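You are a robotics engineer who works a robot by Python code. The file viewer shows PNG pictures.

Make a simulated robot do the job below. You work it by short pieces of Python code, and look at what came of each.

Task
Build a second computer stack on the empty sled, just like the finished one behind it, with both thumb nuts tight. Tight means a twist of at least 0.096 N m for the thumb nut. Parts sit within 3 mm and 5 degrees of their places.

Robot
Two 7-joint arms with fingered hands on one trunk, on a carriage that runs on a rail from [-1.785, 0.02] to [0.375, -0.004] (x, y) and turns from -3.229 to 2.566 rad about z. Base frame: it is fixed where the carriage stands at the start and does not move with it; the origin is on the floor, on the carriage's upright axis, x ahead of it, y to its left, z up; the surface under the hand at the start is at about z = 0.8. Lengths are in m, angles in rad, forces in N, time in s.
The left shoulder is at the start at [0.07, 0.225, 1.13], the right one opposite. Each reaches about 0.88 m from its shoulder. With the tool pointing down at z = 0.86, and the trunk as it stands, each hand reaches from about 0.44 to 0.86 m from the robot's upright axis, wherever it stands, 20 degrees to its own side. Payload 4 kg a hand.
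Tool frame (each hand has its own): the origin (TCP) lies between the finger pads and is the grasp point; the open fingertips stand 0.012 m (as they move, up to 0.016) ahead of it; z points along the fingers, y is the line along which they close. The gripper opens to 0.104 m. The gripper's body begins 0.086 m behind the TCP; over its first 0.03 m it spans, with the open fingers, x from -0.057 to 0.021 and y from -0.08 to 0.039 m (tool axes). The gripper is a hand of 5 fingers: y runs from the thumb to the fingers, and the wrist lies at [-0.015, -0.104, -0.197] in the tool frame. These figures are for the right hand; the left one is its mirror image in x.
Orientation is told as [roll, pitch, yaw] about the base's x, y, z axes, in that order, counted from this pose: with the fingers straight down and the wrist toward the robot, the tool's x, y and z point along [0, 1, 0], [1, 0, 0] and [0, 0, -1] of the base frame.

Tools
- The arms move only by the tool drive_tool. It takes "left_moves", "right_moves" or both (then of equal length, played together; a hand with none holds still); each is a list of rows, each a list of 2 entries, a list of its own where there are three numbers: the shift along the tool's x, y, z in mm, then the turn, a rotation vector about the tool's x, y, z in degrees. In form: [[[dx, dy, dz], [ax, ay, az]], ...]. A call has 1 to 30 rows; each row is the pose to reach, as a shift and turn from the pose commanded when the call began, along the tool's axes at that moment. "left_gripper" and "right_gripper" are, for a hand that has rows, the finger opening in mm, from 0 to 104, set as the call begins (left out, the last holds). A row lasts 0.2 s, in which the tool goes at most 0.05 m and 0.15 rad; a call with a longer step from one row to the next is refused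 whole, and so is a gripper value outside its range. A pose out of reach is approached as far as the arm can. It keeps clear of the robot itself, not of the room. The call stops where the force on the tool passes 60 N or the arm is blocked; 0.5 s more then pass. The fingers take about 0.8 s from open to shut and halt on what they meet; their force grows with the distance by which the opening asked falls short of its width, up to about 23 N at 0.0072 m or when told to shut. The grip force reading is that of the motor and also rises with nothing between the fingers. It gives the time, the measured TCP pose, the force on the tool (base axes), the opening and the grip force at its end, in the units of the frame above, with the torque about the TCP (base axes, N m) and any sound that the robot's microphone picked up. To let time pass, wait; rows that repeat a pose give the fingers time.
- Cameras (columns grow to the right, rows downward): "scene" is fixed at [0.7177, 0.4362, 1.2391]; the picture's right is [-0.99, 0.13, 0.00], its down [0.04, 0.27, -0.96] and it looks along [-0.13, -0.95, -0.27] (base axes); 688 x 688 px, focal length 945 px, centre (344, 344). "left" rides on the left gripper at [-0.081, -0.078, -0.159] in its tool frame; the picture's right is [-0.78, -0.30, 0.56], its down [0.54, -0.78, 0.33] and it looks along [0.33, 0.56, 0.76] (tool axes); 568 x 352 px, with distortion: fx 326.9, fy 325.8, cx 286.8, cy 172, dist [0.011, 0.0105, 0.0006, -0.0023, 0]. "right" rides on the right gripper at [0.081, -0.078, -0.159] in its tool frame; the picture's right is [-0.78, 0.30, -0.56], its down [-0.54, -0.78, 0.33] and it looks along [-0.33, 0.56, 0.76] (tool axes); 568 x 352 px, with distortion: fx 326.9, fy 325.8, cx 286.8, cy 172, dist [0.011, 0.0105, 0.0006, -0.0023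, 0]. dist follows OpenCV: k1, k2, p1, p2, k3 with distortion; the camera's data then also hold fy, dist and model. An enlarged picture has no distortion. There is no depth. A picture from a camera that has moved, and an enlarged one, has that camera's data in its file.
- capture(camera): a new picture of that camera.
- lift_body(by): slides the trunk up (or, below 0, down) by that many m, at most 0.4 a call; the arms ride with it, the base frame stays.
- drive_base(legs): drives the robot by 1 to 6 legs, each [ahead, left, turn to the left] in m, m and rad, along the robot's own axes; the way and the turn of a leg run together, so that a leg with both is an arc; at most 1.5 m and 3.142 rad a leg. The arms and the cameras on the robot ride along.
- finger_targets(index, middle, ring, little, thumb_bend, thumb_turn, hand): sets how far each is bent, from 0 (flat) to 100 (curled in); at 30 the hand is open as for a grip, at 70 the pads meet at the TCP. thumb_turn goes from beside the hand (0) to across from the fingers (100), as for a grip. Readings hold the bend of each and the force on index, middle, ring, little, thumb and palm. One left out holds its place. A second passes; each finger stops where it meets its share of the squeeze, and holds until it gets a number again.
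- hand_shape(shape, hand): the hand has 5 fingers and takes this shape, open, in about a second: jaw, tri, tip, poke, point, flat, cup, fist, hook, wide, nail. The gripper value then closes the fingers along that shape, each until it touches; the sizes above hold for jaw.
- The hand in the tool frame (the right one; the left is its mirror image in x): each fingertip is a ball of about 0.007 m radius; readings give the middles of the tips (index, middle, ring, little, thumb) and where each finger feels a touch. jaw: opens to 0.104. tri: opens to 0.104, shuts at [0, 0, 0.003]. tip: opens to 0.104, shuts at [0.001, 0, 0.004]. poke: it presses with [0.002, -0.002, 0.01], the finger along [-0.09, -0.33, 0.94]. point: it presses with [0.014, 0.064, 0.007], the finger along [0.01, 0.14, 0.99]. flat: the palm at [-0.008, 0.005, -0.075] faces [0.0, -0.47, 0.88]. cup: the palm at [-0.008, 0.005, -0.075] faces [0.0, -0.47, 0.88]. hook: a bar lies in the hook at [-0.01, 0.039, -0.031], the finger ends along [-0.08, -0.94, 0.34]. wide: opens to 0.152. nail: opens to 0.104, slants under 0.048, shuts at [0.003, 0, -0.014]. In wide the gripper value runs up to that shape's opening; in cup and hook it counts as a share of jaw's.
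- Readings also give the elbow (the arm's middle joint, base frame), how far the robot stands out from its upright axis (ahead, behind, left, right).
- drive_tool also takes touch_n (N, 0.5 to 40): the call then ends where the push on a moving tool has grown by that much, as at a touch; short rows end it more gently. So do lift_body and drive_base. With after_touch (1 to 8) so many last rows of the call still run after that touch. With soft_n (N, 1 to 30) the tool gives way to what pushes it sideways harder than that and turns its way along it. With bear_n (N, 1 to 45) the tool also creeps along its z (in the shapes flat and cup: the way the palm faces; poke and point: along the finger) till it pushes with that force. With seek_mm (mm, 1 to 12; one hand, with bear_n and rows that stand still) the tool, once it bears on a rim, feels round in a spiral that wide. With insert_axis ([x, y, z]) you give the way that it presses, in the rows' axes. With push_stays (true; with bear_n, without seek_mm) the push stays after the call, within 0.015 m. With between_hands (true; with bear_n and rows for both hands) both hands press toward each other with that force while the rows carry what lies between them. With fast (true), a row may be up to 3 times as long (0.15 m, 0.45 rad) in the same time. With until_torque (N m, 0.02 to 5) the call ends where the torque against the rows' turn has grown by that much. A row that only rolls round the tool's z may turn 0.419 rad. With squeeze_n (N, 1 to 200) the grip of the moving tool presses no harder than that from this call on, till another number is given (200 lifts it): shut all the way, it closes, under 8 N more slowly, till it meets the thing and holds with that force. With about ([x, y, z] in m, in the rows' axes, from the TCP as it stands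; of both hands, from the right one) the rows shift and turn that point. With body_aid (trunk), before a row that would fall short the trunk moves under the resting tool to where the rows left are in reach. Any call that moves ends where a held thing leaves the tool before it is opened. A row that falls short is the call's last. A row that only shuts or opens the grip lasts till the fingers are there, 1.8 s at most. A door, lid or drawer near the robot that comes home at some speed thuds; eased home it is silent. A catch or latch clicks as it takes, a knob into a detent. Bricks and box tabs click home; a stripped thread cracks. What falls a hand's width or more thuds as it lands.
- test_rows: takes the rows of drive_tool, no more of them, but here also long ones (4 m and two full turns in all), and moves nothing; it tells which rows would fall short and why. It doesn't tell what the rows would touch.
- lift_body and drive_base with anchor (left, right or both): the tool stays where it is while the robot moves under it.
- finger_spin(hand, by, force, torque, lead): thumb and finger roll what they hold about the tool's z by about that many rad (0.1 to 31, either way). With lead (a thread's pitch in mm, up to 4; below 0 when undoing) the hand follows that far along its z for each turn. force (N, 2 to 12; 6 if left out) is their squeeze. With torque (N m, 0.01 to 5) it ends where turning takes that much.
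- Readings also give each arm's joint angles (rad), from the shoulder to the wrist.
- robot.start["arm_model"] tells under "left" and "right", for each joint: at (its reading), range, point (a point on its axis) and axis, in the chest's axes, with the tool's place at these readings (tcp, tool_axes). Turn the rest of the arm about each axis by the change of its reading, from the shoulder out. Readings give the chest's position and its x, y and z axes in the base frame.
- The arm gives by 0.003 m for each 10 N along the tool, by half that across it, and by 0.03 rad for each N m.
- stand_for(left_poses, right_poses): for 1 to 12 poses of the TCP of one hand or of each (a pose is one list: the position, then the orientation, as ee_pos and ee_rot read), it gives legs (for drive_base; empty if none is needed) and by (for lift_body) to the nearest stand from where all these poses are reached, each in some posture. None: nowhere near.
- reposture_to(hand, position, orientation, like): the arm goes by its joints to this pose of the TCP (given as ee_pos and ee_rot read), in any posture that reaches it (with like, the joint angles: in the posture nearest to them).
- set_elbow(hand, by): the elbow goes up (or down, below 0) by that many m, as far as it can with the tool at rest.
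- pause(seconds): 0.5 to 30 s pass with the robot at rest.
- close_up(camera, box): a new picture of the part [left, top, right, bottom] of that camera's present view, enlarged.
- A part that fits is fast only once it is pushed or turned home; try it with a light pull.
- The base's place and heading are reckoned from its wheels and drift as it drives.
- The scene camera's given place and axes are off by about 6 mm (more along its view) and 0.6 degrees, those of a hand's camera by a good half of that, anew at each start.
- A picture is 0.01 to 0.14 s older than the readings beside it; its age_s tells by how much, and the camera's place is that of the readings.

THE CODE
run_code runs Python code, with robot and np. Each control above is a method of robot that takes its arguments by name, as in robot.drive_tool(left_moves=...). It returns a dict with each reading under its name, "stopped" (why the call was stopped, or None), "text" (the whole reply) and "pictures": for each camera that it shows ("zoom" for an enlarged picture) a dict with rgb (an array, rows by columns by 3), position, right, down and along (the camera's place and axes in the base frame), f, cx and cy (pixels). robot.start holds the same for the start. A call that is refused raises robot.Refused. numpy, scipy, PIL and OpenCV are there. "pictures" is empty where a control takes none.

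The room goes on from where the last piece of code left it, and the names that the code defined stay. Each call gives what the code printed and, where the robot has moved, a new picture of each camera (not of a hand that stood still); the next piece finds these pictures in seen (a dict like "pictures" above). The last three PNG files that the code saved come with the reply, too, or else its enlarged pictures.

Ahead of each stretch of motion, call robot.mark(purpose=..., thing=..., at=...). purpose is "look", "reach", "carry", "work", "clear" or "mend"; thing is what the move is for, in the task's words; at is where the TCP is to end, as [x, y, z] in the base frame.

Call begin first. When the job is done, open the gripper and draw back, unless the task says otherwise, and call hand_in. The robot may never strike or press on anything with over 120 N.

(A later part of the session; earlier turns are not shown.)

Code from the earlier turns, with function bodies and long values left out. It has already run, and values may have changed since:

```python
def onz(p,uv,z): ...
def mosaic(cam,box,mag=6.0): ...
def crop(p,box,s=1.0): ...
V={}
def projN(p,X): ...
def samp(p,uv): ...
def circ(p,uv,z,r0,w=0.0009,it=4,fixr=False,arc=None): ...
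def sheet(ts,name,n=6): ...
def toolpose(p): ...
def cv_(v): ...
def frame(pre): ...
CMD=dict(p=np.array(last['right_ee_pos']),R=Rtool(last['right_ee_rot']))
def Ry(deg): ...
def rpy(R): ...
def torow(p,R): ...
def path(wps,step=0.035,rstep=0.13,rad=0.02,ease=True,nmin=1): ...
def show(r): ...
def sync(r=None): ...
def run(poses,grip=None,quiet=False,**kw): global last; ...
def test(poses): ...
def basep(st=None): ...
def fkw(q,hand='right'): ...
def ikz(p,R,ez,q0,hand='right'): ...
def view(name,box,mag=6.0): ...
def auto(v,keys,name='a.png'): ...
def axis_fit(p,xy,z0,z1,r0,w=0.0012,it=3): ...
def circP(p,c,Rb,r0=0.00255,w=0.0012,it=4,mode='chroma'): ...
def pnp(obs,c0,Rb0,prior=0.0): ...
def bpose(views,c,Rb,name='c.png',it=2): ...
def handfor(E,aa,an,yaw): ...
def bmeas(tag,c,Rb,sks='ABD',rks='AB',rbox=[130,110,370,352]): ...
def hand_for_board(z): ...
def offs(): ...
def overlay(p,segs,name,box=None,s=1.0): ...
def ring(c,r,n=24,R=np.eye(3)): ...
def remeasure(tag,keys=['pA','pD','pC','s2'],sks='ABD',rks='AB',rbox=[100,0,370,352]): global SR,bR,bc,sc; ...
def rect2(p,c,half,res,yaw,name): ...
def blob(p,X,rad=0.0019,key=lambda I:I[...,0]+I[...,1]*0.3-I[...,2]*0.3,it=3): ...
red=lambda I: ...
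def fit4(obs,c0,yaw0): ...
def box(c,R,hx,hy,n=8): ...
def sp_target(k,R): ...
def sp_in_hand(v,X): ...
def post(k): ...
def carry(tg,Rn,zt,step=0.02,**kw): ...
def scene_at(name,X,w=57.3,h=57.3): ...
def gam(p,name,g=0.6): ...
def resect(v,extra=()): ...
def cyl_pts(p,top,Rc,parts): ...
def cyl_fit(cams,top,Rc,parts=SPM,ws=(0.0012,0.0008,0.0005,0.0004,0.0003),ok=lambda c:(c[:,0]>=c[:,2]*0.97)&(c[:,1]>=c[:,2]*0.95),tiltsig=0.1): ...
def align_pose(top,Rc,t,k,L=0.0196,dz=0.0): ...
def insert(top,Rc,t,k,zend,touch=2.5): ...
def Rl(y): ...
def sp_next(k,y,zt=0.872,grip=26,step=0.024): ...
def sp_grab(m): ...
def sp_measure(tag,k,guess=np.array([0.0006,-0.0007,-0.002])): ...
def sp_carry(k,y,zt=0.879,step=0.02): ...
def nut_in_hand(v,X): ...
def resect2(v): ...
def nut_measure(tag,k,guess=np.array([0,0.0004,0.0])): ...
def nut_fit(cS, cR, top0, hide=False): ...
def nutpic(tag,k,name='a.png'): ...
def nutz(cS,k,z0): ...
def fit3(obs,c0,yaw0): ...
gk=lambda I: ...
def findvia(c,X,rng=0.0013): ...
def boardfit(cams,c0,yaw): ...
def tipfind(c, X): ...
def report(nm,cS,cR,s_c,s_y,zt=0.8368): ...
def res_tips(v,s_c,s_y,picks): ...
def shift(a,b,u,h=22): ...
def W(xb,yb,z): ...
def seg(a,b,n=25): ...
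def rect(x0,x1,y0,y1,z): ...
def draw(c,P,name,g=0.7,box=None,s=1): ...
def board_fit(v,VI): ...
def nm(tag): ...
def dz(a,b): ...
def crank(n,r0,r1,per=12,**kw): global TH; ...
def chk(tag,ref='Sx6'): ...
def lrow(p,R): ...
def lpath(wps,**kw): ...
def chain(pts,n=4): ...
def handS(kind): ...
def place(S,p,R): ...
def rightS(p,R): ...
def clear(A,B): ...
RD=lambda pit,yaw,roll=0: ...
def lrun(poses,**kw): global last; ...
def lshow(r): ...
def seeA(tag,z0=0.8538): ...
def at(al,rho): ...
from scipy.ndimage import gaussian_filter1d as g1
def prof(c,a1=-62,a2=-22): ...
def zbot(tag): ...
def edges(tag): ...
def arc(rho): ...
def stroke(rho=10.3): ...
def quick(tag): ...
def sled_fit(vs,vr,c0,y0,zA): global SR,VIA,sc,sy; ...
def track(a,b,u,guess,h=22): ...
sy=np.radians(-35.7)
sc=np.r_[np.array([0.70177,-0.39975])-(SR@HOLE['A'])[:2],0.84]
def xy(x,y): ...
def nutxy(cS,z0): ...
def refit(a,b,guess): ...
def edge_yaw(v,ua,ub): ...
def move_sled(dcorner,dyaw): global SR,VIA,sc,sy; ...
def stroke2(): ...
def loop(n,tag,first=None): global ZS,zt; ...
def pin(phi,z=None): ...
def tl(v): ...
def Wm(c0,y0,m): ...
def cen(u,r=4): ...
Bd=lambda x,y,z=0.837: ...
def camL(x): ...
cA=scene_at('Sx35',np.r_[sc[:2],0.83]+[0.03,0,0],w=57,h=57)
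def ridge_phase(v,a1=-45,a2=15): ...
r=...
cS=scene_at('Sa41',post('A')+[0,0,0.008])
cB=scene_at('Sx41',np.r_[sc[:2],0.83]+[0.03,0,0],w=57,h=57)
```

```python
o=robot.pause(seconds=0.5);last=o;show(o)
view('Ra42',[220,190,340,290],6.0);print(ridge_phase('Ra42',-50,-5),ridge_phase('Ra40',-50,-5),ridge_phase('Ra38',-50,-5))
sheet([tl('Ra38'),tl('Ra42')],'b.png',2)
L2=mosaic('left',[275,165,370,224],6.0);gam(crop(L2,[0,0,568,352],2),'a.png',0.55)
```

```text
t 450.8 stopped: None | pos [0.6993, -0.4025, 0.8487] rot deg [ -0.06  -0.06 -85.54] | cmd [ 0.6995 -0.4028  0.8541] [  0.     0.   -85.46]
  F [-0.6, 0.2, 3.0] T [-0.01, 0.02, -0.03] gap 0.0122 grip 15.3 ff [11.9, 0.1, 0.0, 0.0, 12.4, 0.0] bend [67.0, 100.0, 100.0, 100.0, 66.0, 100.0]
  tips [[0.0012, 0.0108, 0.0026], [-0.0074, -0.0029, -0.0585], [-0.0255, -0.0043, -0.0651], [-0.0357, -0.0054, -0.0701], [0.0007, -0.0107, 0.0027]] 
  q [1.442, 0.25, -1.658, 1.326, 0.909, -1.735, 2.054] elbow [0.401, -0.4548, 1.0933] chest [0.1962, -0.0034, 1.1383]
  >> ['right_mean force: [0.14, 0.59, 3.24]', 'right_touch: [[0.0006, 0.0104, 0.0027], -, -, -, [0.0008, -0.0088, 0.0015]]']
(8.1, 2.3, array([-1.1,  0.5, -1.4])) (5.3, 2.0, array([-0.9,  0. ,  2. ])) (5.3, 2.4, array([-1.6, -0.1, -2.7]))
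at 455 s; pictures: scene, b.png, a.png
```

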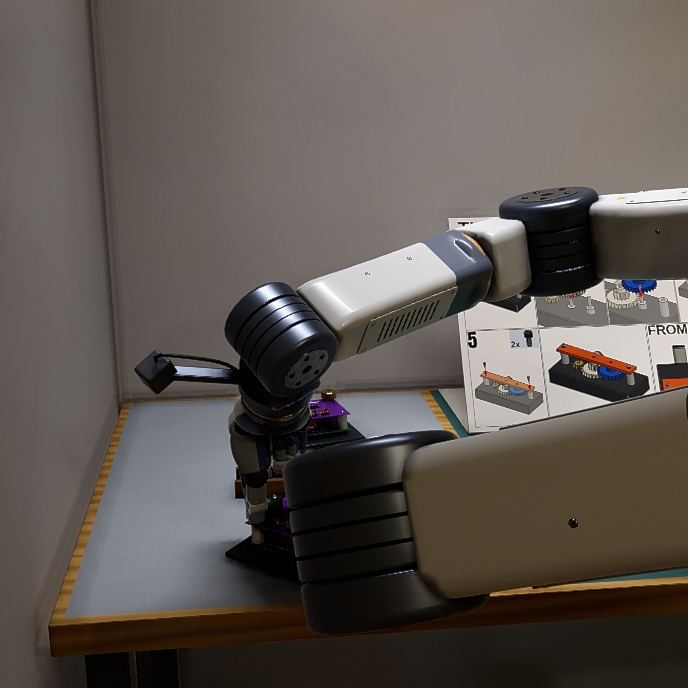

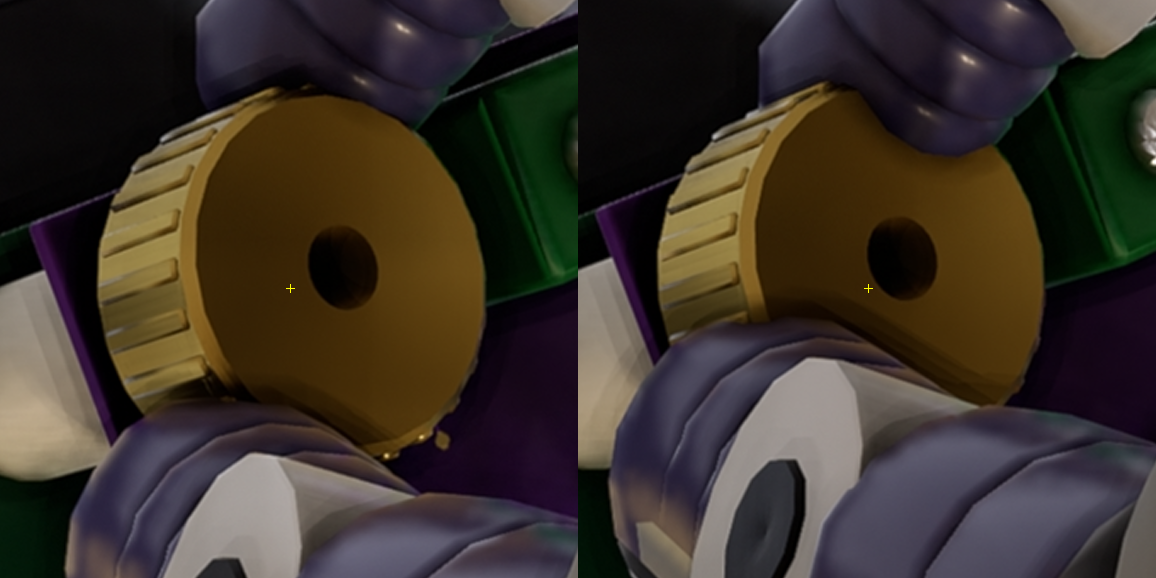

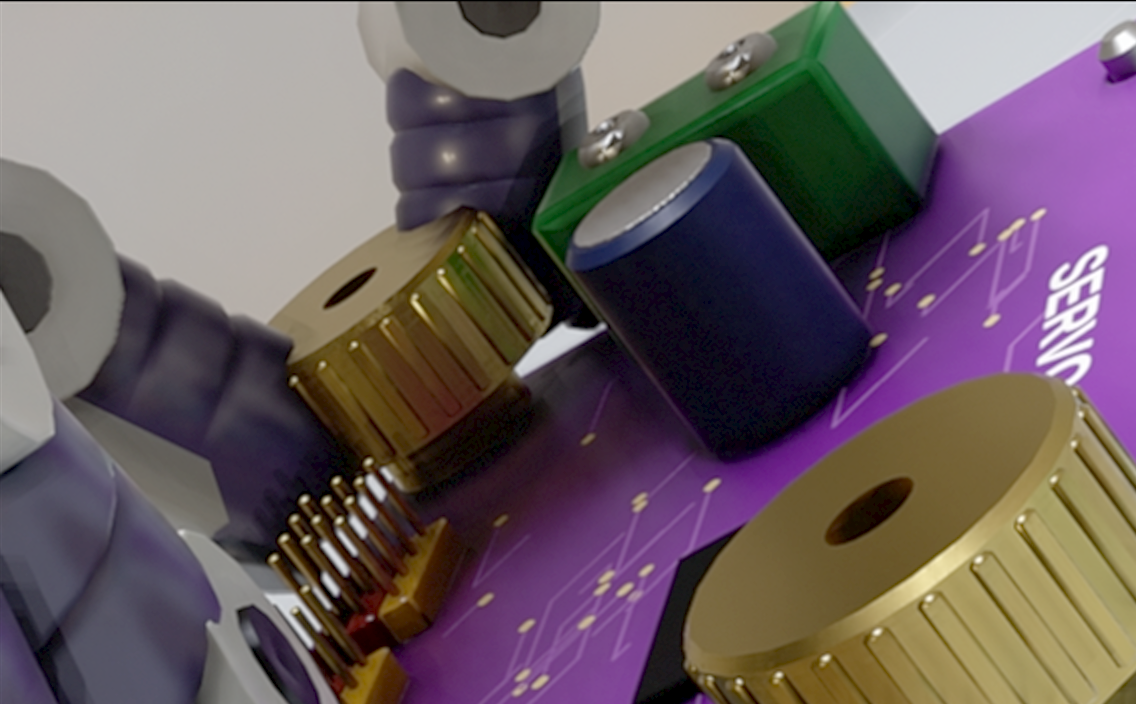

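```python
print(o['text'][-300:])
CMD['p'][2]=0.8490
robot.mark(purpose='work',thing='second thumb nut',at=pin(-46,0.852)[0].tolist())
ZP=0.8535
r=run([pin(-46,0.8505),pin(-42,0.852),pin(-35),pin(-30)],grip=26)
view('Ra43',[220,190,340,290],6.0);print(ridge_phase('Ra43'));gam(V['Ra43'],'b.png',0.6)
cS=scene_at('Sa43',post('A')+[0,0,0.008]);gam(crop(cS,[144,154,544,534],2.2),'a.png',0.7)
for a in ('Sa39','Sa41'): print(a,shift(cv_(a),cS,projN(cv_(a),W(47,33,0.837)),h=14))
for t_ in ('33','35','39','43'): print(t_,[(float(a),float(b)) for a,b in edges(t_) if 841<a<852.5])
```

```text
t_elbow: [0.401, -0.4548, 1.0933]
trunk travel left (down, up): [-0.634, 0.306]
robot x, y, heading: [0.1968, -0.0049, -0.521]
stands out: [0.677, 1.981, 0.306, 1.188]
chest position: [0.1962, -0.0034, 1.1383]
chest axes: [[0.8665, -0.4992, 0.0004], [0.4992, 0.8665, -0.0001], [-0.0003, 0.0003, 1.0]]
t 457.6 stopped: None | pos [0.699, -0.4038, 0.8512] rot deg [  0.11   0.34 -68.47] | cmd [ 0.6994 -0.4027  0.8535] [  0.     0.   -68.46]
  F [-0.8, 0.2, -0.2] T [0.0, 0.0, 0.0] gap 0.0283 grip 0.0 ff [0.0, 0.0, 0.1, 0.0, 0.1, 0.0] bend [60.0, 93.0, 95.0, 96.0, 60.0, 100.0]
  tips [[0.0004, 0.0196, 0.0037], [-0.0089, -0.0034, -0.0471], [-0.0252, -0.0075, -0.0563], [-0.0364, -0.0085, -0.062], [-0.0003, -0.0207, 0.0034]] 
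  q [1.456, 0.347, -1.674, 1.47, 0.857, -1.585, 1.85] elbow [0.3766, -0.4776, 1.1022] chest [0.1966, -0.0037, 1.1383]
  >> ["right joints allow a turn about the tool's z of: [1.396, -2.967]"]
(8.1, 2.1, array([0.1, 0.2, 0.9]))
Sa39 [0.23000000417232513, -0.4099999964237213]
Sa41 [0.05999999865889549, -0.0]
33 [(841.62, 4.800000190734863), (849.82, 1.100000023841858), (850.14, 1.5), (851.18, 3.700000047683716)]
35 [(841.58, 2.5), (849.82, 1.2000000476837158), (850.14, 1.5), (851.2, 4.400000095367432)]
39 [(841.02, 1.600000023841858), (841.58, 2.700000047683716), (849.82, 1.100000023841858), (850.14, 1.399999976158142), (851.18, 3.299999952316284)]
43 [(841.22, 1.7999999523162842), (841.62, 3.799999952316284), (850.16, 1.5), (851.2, 3.799999952316284)]
at 458 s; pictures: scene, right, b.png, a.png
```

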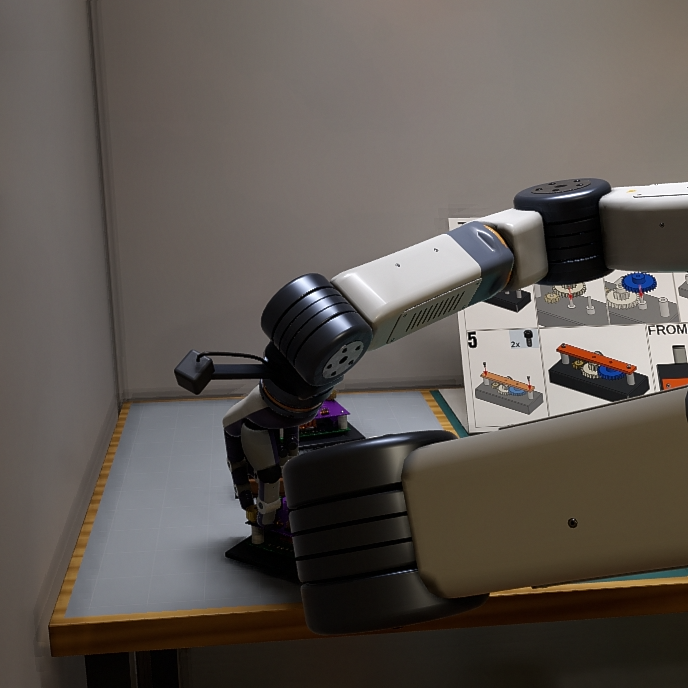

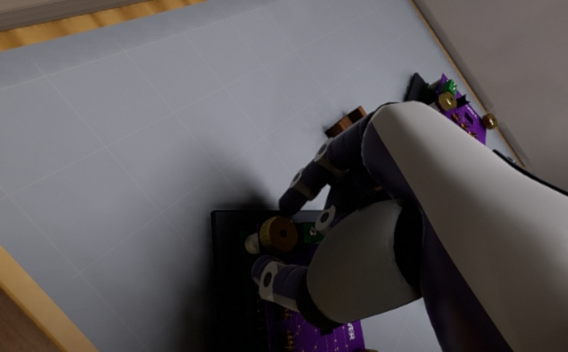

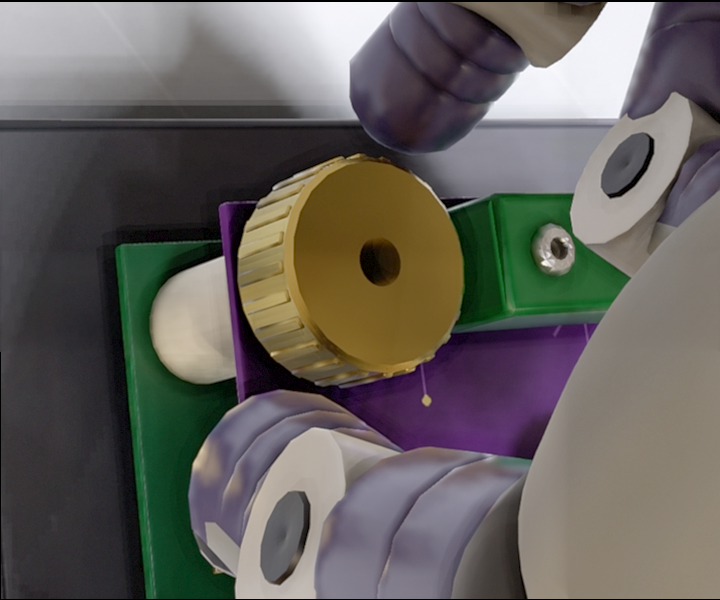

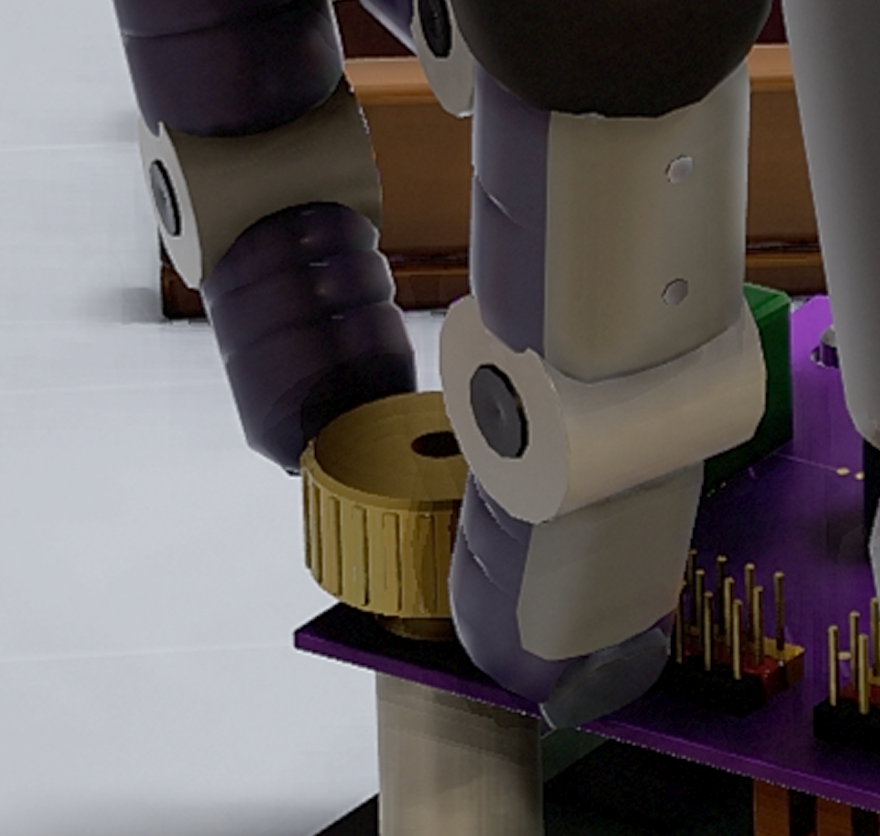

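```python
CMD['p']=CMD['p']-CMD['R']@np.array([0.0003,0.0003,0])
ZP=0.8535
r=run([pin(-30)]*4,grip=4,squeeze_n=15)
def snapR(name):
    V[name]=mosaic('right',[236,204,330,262],6.0);V[name]['st']=last
snapR('Ra44');print(ridge_phase('Ra44',-50,-5))
if np.hypot(*r['right_contact_force'][:2])<4:
    r=run([pin(a) for a in (-30,-32,-35,-38,-41,-44,-47)],bear_n=5,until_torque=0.17)
    snapR('Ra45');o=robot.pause(seconds=0.5);print(ridge_phase('Ra45',-50,-5));last=o;show(o)
    snapR('Ra46');print(ridge_phase('Ra46',-50,-5))
    sheet([tl('Ra44'),tl('Ra45'),tl('Ra46')],'b.png',3)
cS=scene_at('Sa46',post('A')+[0,0,0.008]);gam(crop(cS,[144,154,544,534],2.2),'a.png',0.7)
print('board corner',shift(cv_('Sa43'),cS,projN(cv_('Sa43'),W(47,33,0.837)),h=14))
```

```text
t 459.8 stopped: None | pos [0.7012, -0.4024, 0.8512] rot deg [  0.11   0.34 -68.47] | cmd [ 0.6994 -0.4027  0.8535] [  0.     0.   -68.46]
  F [2.4, 0.7, -0.2] T [-0.03, -0.01, 0.02] gap 0.0159 grip 10.4 ff [8.2, 0.0, 0.1, 0.1, 7.9, 0.0] bend [64.0, 99.0, 100.0, 100.0, 64.0, 100.0]
  tips [[0.0012, 0.0139, 0.0042], [-0.0091, -0.0023, -0.0558], [-0.0246, -0.0059, -0.0647], [-0.0359, -0.0053, -0.0702], [-0.0006, -0.0157, 0.0038]] 
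  q [1.456, 0.346, -1.674, 1.464, 0.857, -1.583, 1.848] elbow [0.378, -0.4764, 1.101] chest [0.1968, -0.0036, 1.1383]
  >> ['right_mean force: [1.21, 0.8, -0.05]', 'right_touch: [[-0.001, 0.0102, 0.0049], -, -, -, [-0.0007, -0.01, 0.0033]]', "right joints allow a turn about the tool's z of: [1.396, -2.967]"]
(8.4, 2.1, array([-1.6, -0.1,  1.1]))
t 462.3 stopped: None | pos [0.7021, -0.4039, 0.8481] rot deg [  0.29   0.17 -85.31] | cmd [ 0.6995 -0.4028  0.8535] [  0.     0.   -85.46]
  F [1.8, 0.0, 5.3] T [-0.03, -0.03, 0.02] gap 0.015 grip 15.0 ff [13.6, 0.0, 0.0, 0.1, 13.5, 0.0] bend [65.0, 100.0, 100.0, 100.0, 64.0, 100.0]
  tips [[-0.0001, 0.0128, 0.0037], [-0.0094, -0.002, -0.0597], [-0.0252, -0.0039, -0.0657], [-0.0359, -0.0053, -0.0702], [-0.0006, -0.0157, 0.0038]] 
  q [1.424, 0.251, -1.63, 1.325, 0.883, -1.744, 2.04] elbow [0.3979, -0.4538, 1.0889] chest [0.1966, -0.0032, 1.1383]
  >> ['right_touch: [[-0.0014, 0.0098, 0.0039], -, -, -, [-0.0022, -0.0099, 0.0029]]', "right joints allow a turn about the tool's z of: [1.222, -3.316]"]
(10.1, 2.1, array([-2. , -0.6, -1.8]))
t 463.5 stopped: None | pos [0.7018, -0.4039, 0.8482] rot deg [  0.06  -0.06 -85.37] | cmd [ 0.6995 -0.4028  0.8535] [  0.     0.   -85.46]
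  F [4.5, 0.3, 4.4] T [0.0, -0.04, 0.05] gap 0.015 grip 15.0 ff [14.6, 0.0, 0.1, 0.0, 13.9, 0.0] bend [65.0, 100.0, 100.0, 100.0, 64.0, 100.0]
  tips [[-0.0001, 0.0128, 0.0037], [-0.0094, -0.002, -0.0597], [-0.0252, -0.0039, -0.0657], [-0.0359, -0.0053, -0.0702], [-0.0006, -0.0157, 0.0038]] 
  q [1.424, 0.25, -1.63, 1.323, 0.883, -1.747, 2.039] elbow [0.3969, -0.4537, 1.0905] chest [0.1967, -0.0033, 1.1383]
  >> ['right_mean force: [4.17, 0.3, 4.34]', 'right_touch: [[-0.0008, 0.0098, 0.0037], -, -, -, [-0.0018, -0.0101, 0.0032]]']
(9.7, 2.0, array([-1.6, -0.6, -1.9]))
board corner [-0.07000000029802322, 0.019999999552965164]
at 465 s; pictures: scene, right, b.png, a.png
```

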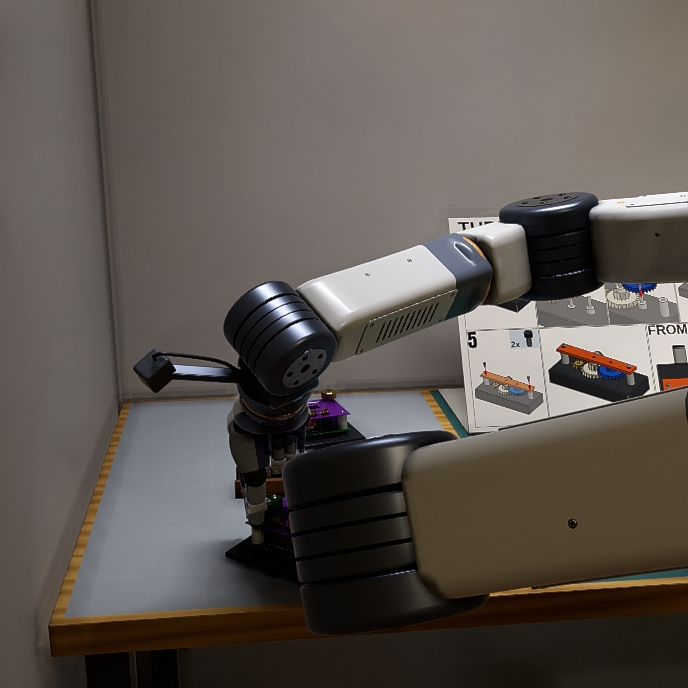

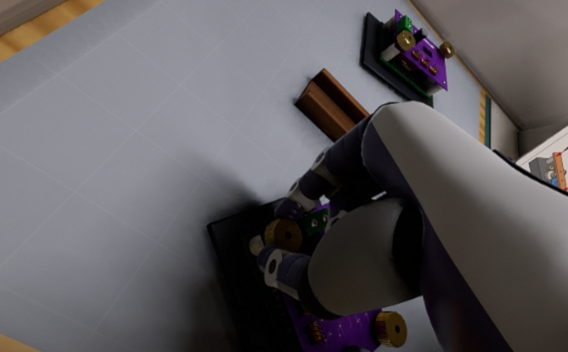

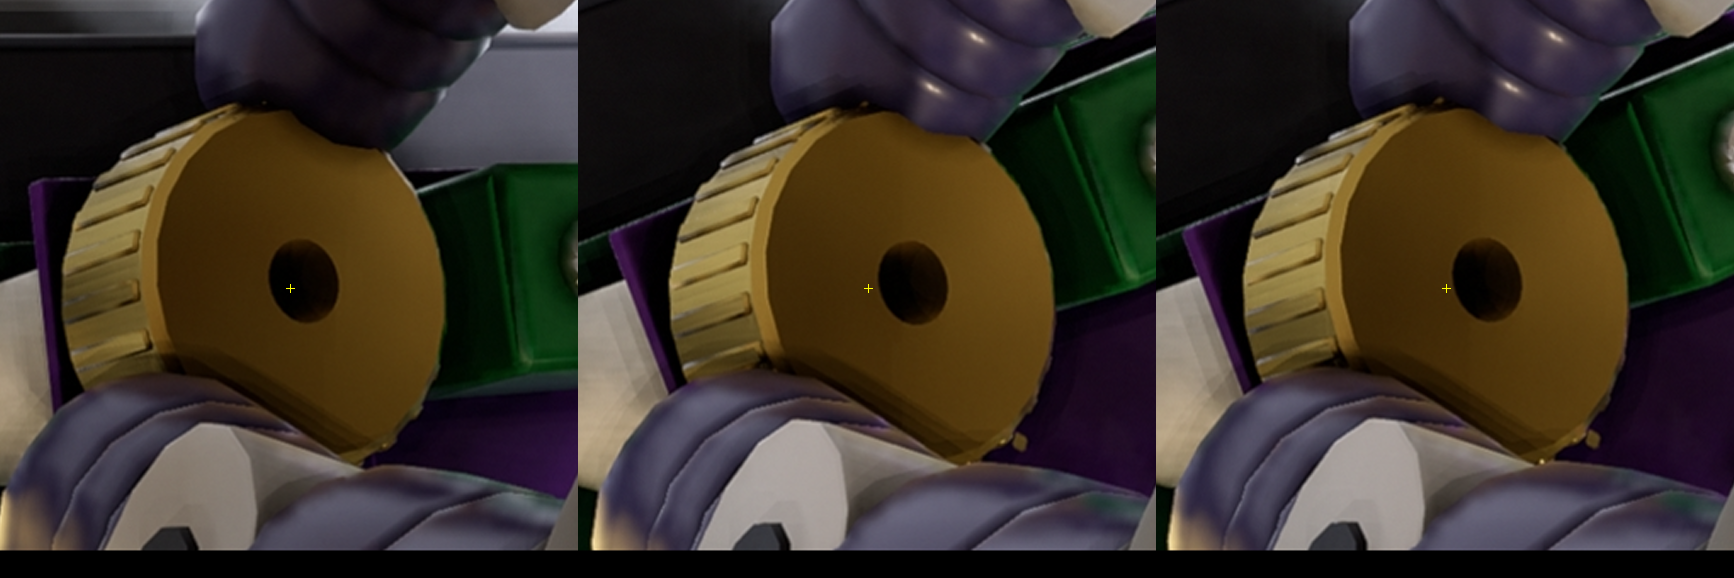

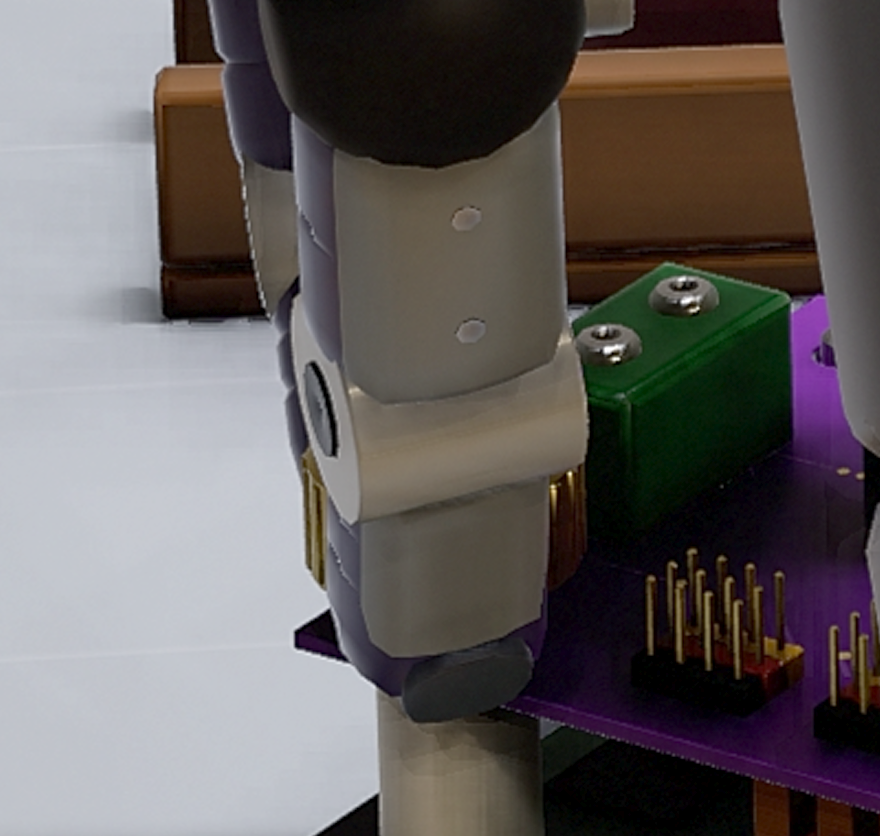

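```python
CMD['p'][2]=0.8490;EO=0.0002;ZP=0.8532
def heard(r): return [l for l in r['text'].split('\n') if 'heard' in l]
def top_edge(tag):
    zs,A,G=zbot(tag);m=(zs>0.8490)&(zs<0.8506);m2=(zs>0.8505)&(zs<0.8516)
    return [(float(a),float(b)) for a,b in edges(tag) if 840.5<a<851.6]
NS=[50]
def back(ph0,ph1=-24):
    r=run([pin(ph0+1,ZP-0.0005),pin(ph0+8),pin((ph0+8+ph1)/2),pin(ph1)],grip=25,quiet=True)
    NS[0]+=1;k=str(NS[0]);snapR('Ra'+k);ph,q_,nh=ridge_phase('Ra'+k,-50,-5)
    cS=scene_at('Sa'+k,post('A')+[0,0,0.008])
    print(k,'t',r['time_s'],'open z',r['right_ee_pos'][2],'nut',nh,'phase',ph,heard(r),'edges',[a for a,b in top_edge(k)],'corner',shift(cv_('Sa43'),cS,projN(cv_('Sa43'),W(47,33,0.837)),h=14))
    return r,nh
def fwd(ph0=-24,ph1=-47,sq=9,ut=0.1):
    n=4;ps=[pin(ph0)]*2+[pin(ph0+(ph1-ph0)*i/n,ZP-0.0012*min(1,i/2)) for i in range(1,n+1)]
    r=run(ps,grip=6,squeeze_n=sq,until_torque=ut,quiet=True)
    print('   fwd',r['stopped'],np.round(np.degrees(r['right_ee_rot'][2])-np.degrees(sy),1),'z',r['right_ee_pos'][2],'F',r['right_contact_force'],'Tz',r['right_torque'][2],'ff',r['right_finger forces'][0],r['right_finger forces'][4],'tips x',r['right_fingertips'][0][0],r['right_fingertips'][4][0],heard(r))
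    return r
robot.mark(purpose='work',thing='second thumb nut',at=pin(-47)[0].tolist())
r,nh=back(-47)
for i in range(3):
    CMD['p']=CMD['p']-CMD['R']@np.array([nh[0]+0.3,nh[1],0])*0.001*0.6
    r=fwd()
    if r['stopped'] or heard(r) or np.hypot(*r['right_contact_force'][:2])>4.5: break
    r,nh=back(-47)
    if heard(r) or np.hypot(nh[0],nh[1])>2.5: break
gam(crop(cv_('Sa'+str(NS[0])),[144,154,544,534],2.2),'a.png',0.7)
```

```text
51 t 467.3 open z 0.8509 nut [-1.  -0.1  0.3] phase 9.5 [] edges [841.04, 841.6, 850.14, 851.18] corner [0.07999999821186066, -0.17000000178813934]
   fwd None -46.8 z 0.8504 F [2.5, -0.3, 1.2] Tz -0.02 ff 8.7 8.3 tips x 0.0012 -0.0003 []
52 t 472.6 open z 0.8506 nut [-0.3 -0.1  0.1] phase 6.8 [] edges [841.02, 841.58, 850.1, 851.16] corner [0.1599999964237213, -0.23000000417232513]
   fwd None -46.9 z 0.849 F [2.8, -1.5, -0.1] Tz 0.05 ff 6.3 4.9 tips x 0.0014 0.0012 []
53 t 476.6 open z 0.851 nut [ 0.2 -0.3  0.6] phase 4.4 [] edges [840.62, 841.56, 842.02, 850.08, 851.12] corner [0.23000000417232513, -0.27000001072883606]
   fwd None -47.0 z 0.8508 F [2.9, -1.6, 0.9] Tz 0.02 ff 10.0 8.3 tips x 0.0006 0.0015 []
54 t 481.9 open z 0.852 nut [-1.1  0.1  1.2] phase 8.2 [] edges [841.5, 850.04, 851.08] corner [0.3100000023841858, -0.2199999988079071]
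at 482 s; pictures: scene, right, a.png
```

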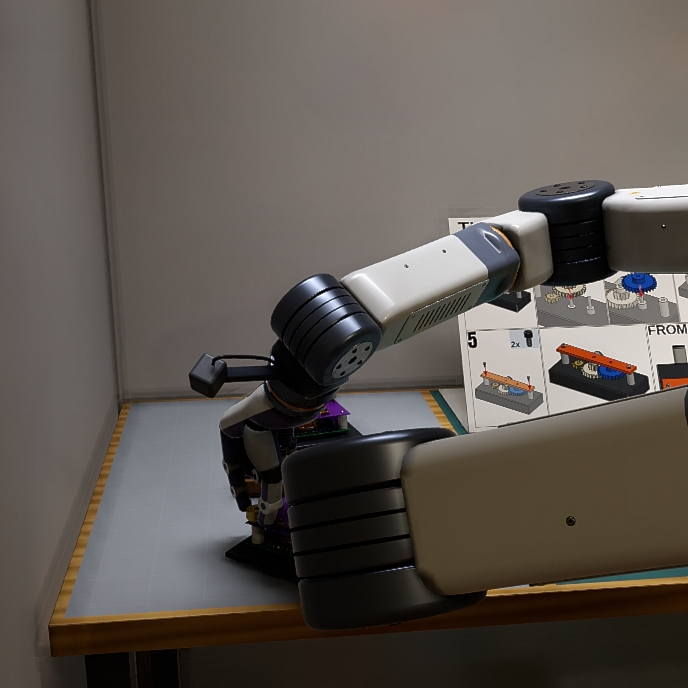

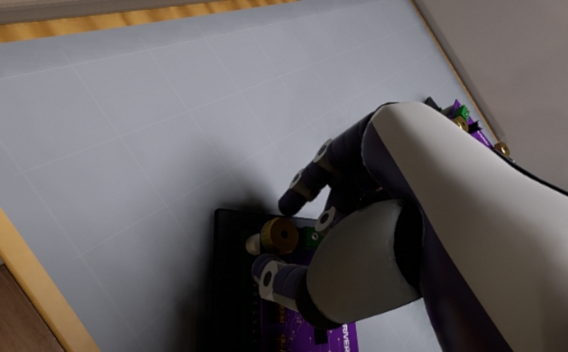

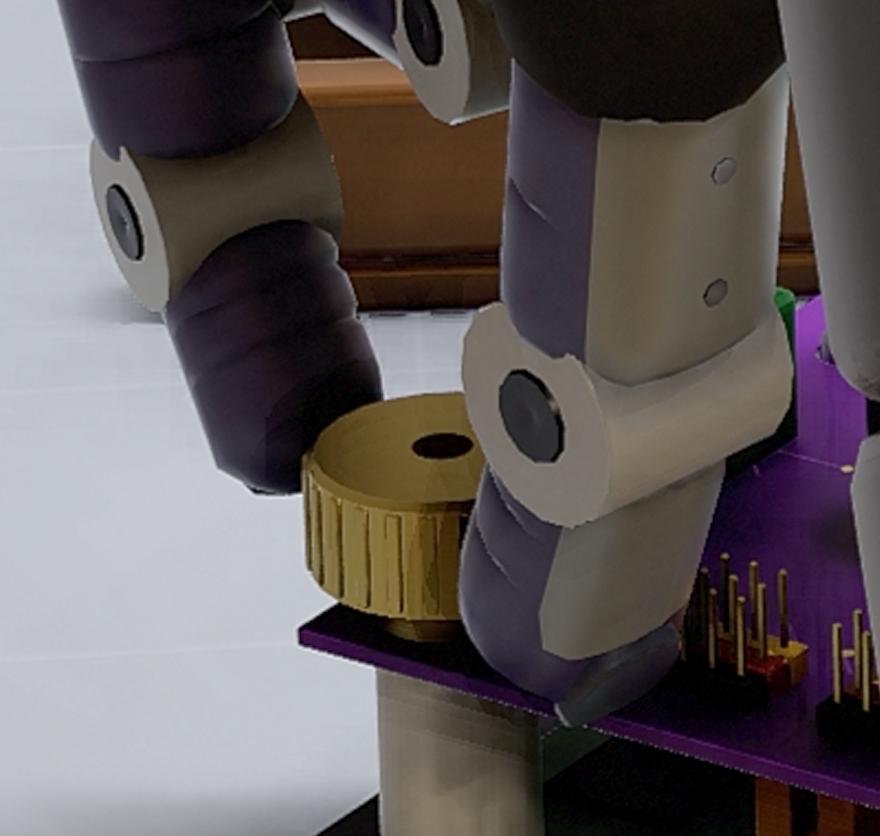

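```python
import inspect
robot.mark(purpose="work", thing="thumb nut", at=[0.6995,-0.403,0.851])
for i in range(4):
    CMD['p']=CMD['p']-CMD['R']@np.array([nh[0]+0.3,nh[1],0])*0.001*0.6
    r=fwd()
    if r['stopped'] or abs(r['right_torque'][2])>0.085: print('stop'); break
    r,nh=back(-47)
```

```text
fwd None -47.3 z 0.8494 F [0.8, -0.1, 0.6] Tz -0.01 ff 2.3 2.9 tips x 0.0013 -0.0002 []
55 t 485.6 open z 0.8515 nut [-0.   0.   1.2] phase 12.8 [] edges [841.48, 850.02, 851.08] corner [0.5600000023841858, -0.1599999964237213]
   fwd None -47.0 z 0.8497 F [1.7, -2.7, 1.2] Tz 0.09 ff 11.6 8.7 tips x -0.0006 -0.0022 []
stop
at 488 s; pictures: scene, right, 1215_zoom.png, 1216_zoom.png
```

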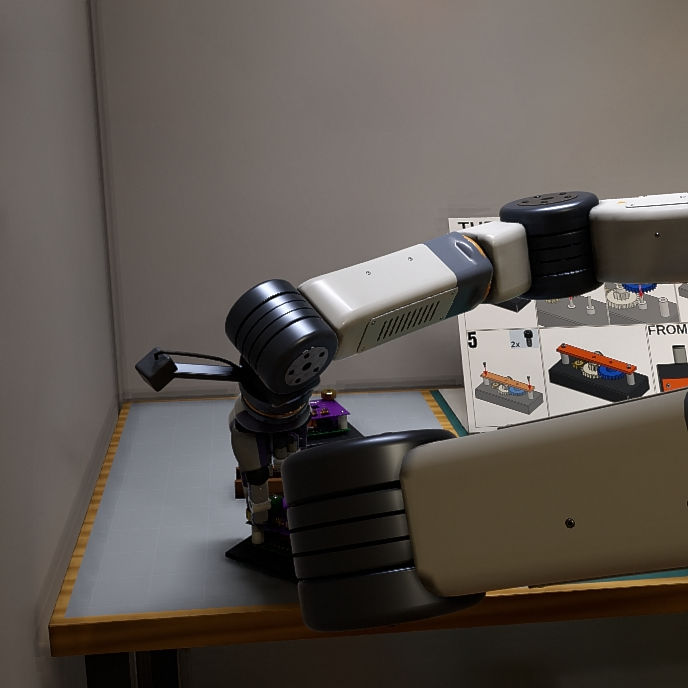

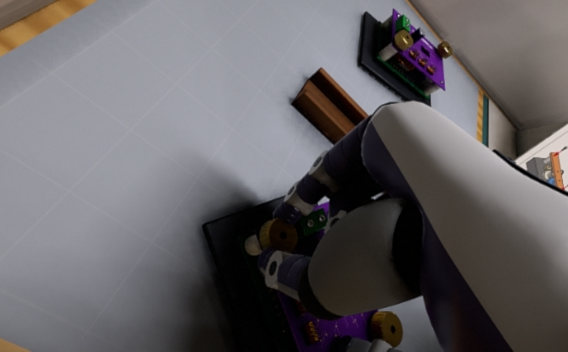

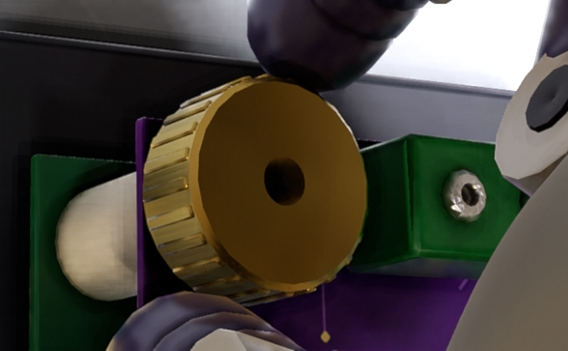

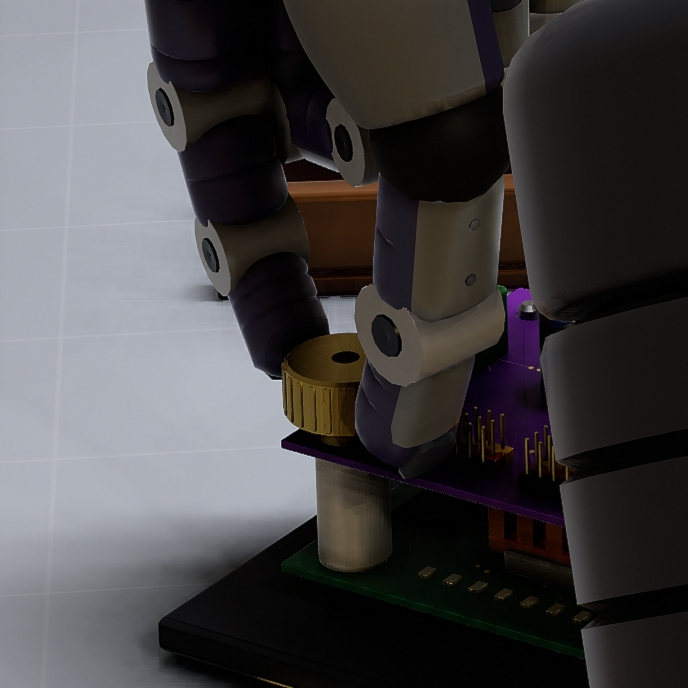

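```python
r,nh=back(-47)
cB=cv_('Sa56')
print('plate',shift(cA,cB,projN(cA,W(60,47,0.805)),h=16))
print(edges('56'))
```

```text
56 t 489.7 open z 0.8522 nut [-0.  -0.3  1.5] phase 12.8 ['heard: pop'] edges [841.5, 841.96, 850.02, 851.06] corner [0.3799999952316284, -0.23000000417232513]
plate [0.17000000178813934, -0.05000000074505806]
[(np.float64(838.74), np.float32(4.5)), (np.float64(840.42), np.float32(4.3)), (np.float64(841.5), np.float32(4.4)), (np.float64(841.96), np.float32(0.9)), (np.float64(850.02), np.float32(1.8)), (np.float64(851.06), np.float32(2.6)), (np.float64(858.3), np.float32(1.3))]
at 490 s; pictures: scene, right, 1220_zoom.png, 1221_zoom.png
```

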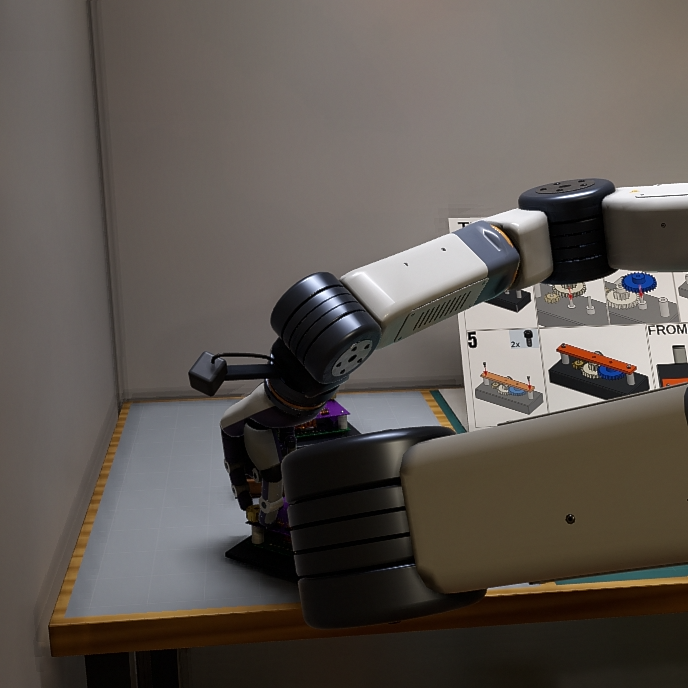

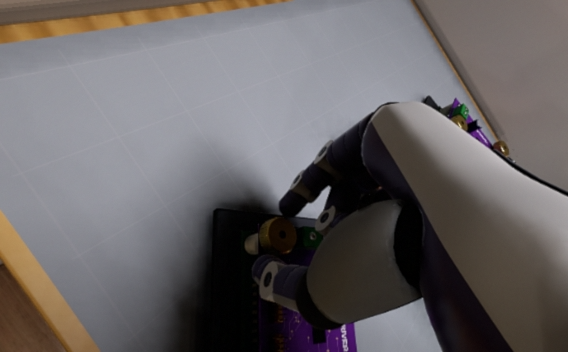

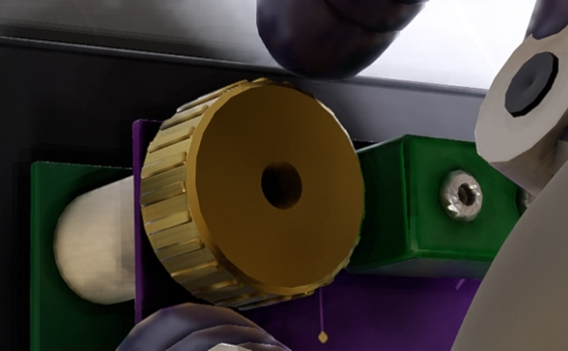

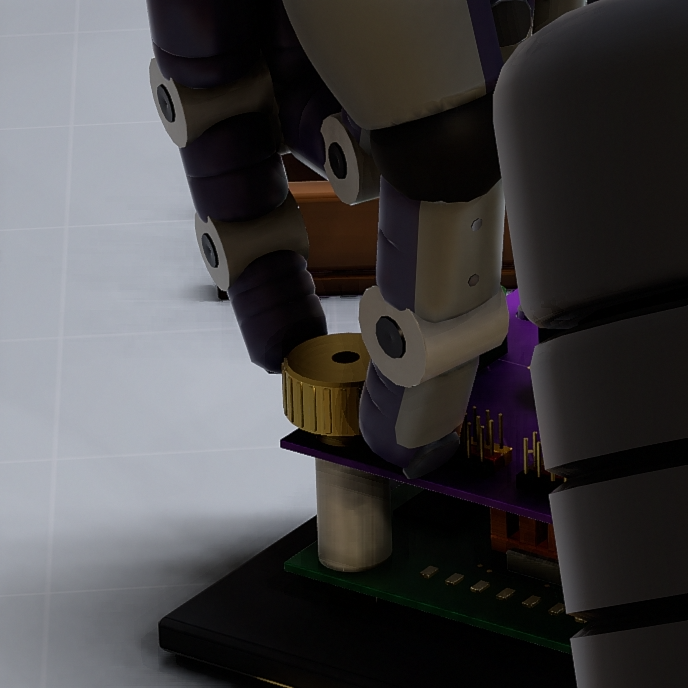

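```python
ZP=0.8542
for i in range(3):
    CMD['p']=CMD['p']-CMD['R']@np.array([nh[0]+0.3,nh[1],0])*0.001*0.6
    r=fwd()
    stop=r['stopped'] or abs(r['right_torque'][2])>0.085
    if stop: print(r['text'])
    r,nh=back(-47)
    if stop: break
```

```text
fwd None -47.3 z 0.8506 F [0.6, -0.2, 0.8] Tz 0.06 ff 3.4 3.9 tips x 0.0012 -0.0005 []
57 t 492.9 open z 0.8523 nut [-0.3  0.   1.6] phase 12.8 [] edges [841.48, 841.96, 850.02, 851.08] corner [0.41999998688697815, -0.20999999344348907]
   fwd None -46.9 z 0.8517 F [0.8, -0.8, -0.1] Tz 0.05 ff 6.5 5.3 tips x 0.001 -0.0005 []
58 t 496.9 open z 0.8517 nut [ 0.  -0.2  1.3] phase 12.7 [] edges [841.48, 841.96, 850.02, 851.08] corner [0.41999998688697815, -0.20999999344348907]
   fwd None -47.0 z 0.8509 F [2.1, -3.4, 0.3] Tz 0.06 ff 11.0 7.7 tips x 0.0001 -0.0026 []
59 t 500.7 open z 0.8524 nut [-0.2  0.4  1.8] phase 12.7 ['heard: snap'] edges [840.64, 841.48, 850.02, 851.08] corner [0.3700000047683716, -0.41999998688697815]
at 501 s; pictures: scene, 1230_zoom.png, 1233_zoom.png, 1234_zoom.png
```

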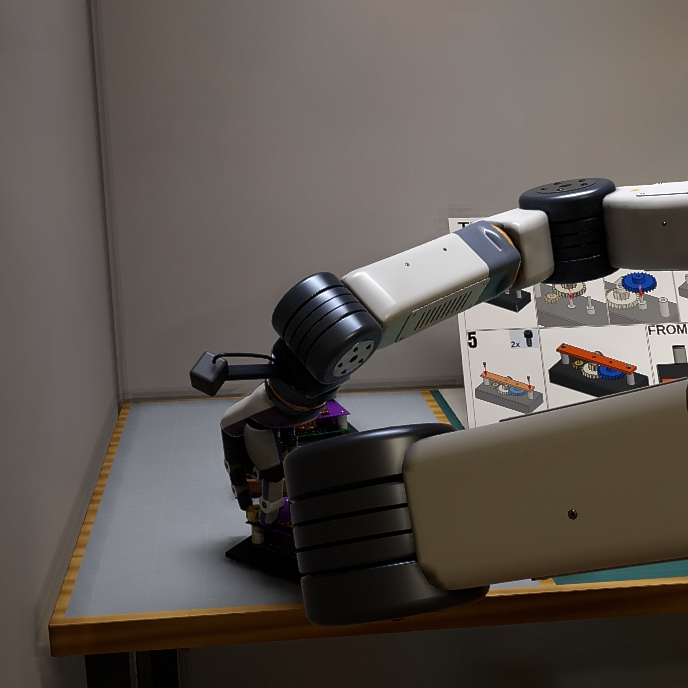

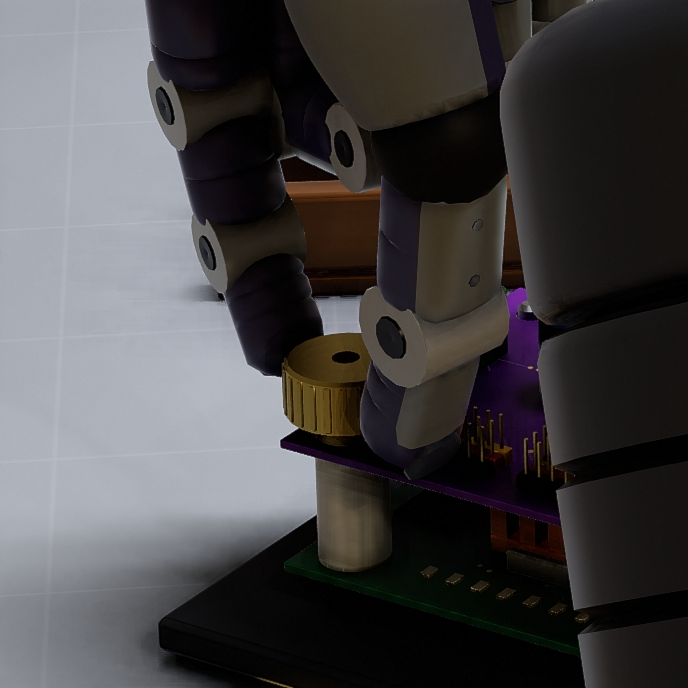

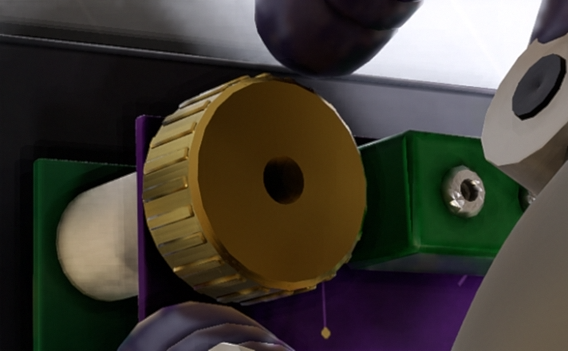

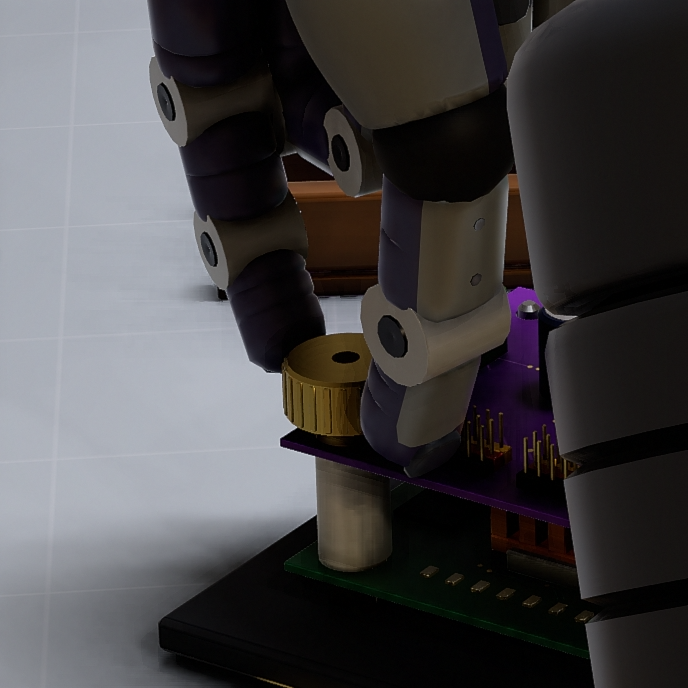

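```python
print(last['text'])
for k in range(44,60):
    try:
        print(k,[a for a,b in edges(str(k)) if 838<a<852], ridge_phase('Ra'+str(k),-50,-5)[0])
    except Exception as e: print(k,e)
```

```text
time_s: 500.7
left_ee_pos: [0.6285, -0.368, 0.8492]
left_ee_rot: [-0.002, -0.783, -0.544]
left_contact_force: [0.7, 0.2, -0.4]
left_torque: [0.04, -0.03, -0.06]
left_finger_gap: 0.0
left_grip_force: 0.0
left_shape: poke
left_bend: [71.0, 93.0, 95.0, 96.0, 100.0, 100.0]
left_finger forces: [0.0, 0.1, 0.1, 0.0, 0.1, 0.0]
left_fingertips: [[-0.0014, 0.0009, 0.0035], [0.0088, -0.0034, -0.0468], [0.0243, -0.0071, -0.0551], [0.037, -0.0088, -0.0599], [-0.006, -0.0028, -0.0407]]
left_joint angles: [1.232, 0.033, -1.939, 1.684, -0.204, -1.702, 1.915]
left_elbow: [0.6391, -0.0092, 1.0246]
right_ee_pos: [0.6993, -0.4033, 0.8524]
right_ee_rot: [0.0, 0.0, -1.093]
right_contact_force: [0.1, 0.0, 0.7]
right_torque: [-0.01, 0.02, -0.07]
right_finger_gap: 0.0259
right_grip_force: 0.0
right_shape: tip
right_bend: [59.0, 94.0, 96.0, 97.0, 60.0, 100.0]
right_finger forces: [0.0, 0.0, 0.0, 0.0, 0.4, 0.1]
right_fingertips: [[-0.0002, 0.0201, 0.0036], [-0.0083, -0.0037, -0.0486], [-0.0255, -0.0068, -0.0571], [-0.0361, -0.0082, -0.0629], [0.0006, -0.0212, 0.0032]]
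right_joint angles: [1.445, 0.377, -1.669, 1.506, 0.824, -1.536, 1.773]
right_elbow: [0.3706, -0.4829, 1.0983]
right joints allow a turn about the tool's z of: [1.571, -2.793]
trunk travel left (down, up): [-0.634, 0.306]
robot x, y, heading: [0.1968, -0.0049, -0.521]
stands out: [0.68, 1.981, 0.306, 1.188]
chest position: [0.1955, -0.0028, 1.1418]
chest axes: [[0.8665, -0.4992, 0.0002], [0.4992, 0.8665, 0.0001], [-0.0002, 0.0, 1.0]]
heard: snap
44 'Sa44'
45 'Sa45'
46 [np.float64(838.46), np.float64(839.1), np.float64(840.46), np.float64(841.04), np.float64(844.38), np.float64(844.96), np.float64(845.64), np.float64(845.96), np.float64(848.42), np.float64(849.64), np.float64(850.44)] 9.7
47 'Sa47'
48 'Sa48'
49 'Sa49'
50 'Sa50'
51 [np.float64(838.56), np.float64(840.46), np.float64(841.04), np.float64(841.6), np.float64(850.14), np.float64(851.18)] 9.5
52 [np.float64(838.62), np.float64(840.46), np.float64(841.02), np.float64(841.58), np.float64(850.1), np.float64(851.16)] 6.8
53 [np.float64(838.74), np.float64(840.62), np.float64(841.56), np.float64(842.02), np.float64(850.08), np.float64(851.12)] 4.4
54 [np.float64(838.68), np.float64(840.42), np.float64(841.5), np.float64(850.04), np.float64(851.08)] 8.2
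55 [np.float64(838.74), np.float64(840.22), np.float64(841.48), np.float64(850.02), np.float64(851.08)] 12.8
56 [np.float64(838.74), np.float64(840.42), np.float64(841.5), np.float64(841.96), np.float64(850.02), np.float64(851.06)] 12.8
57 [np.float64(838.72), np.float64(840.28), np.float64(841.48), np.float64(841.96), np.float64(850.02), np.float64(851.08)] 12.8
58 [np.float64(838.74), np.float64(840.28), np.float64(841.48), np.float64(841.96), np.float64(850.02), np.float64(851.08)] 12.7
59 [np.float64(838.94), np.float64(840.64), np.float64(841.48), np.float64(850.02), np.float64(851.08)] 12.7
at 501 s; pictures: none, as the robot has not moved
```

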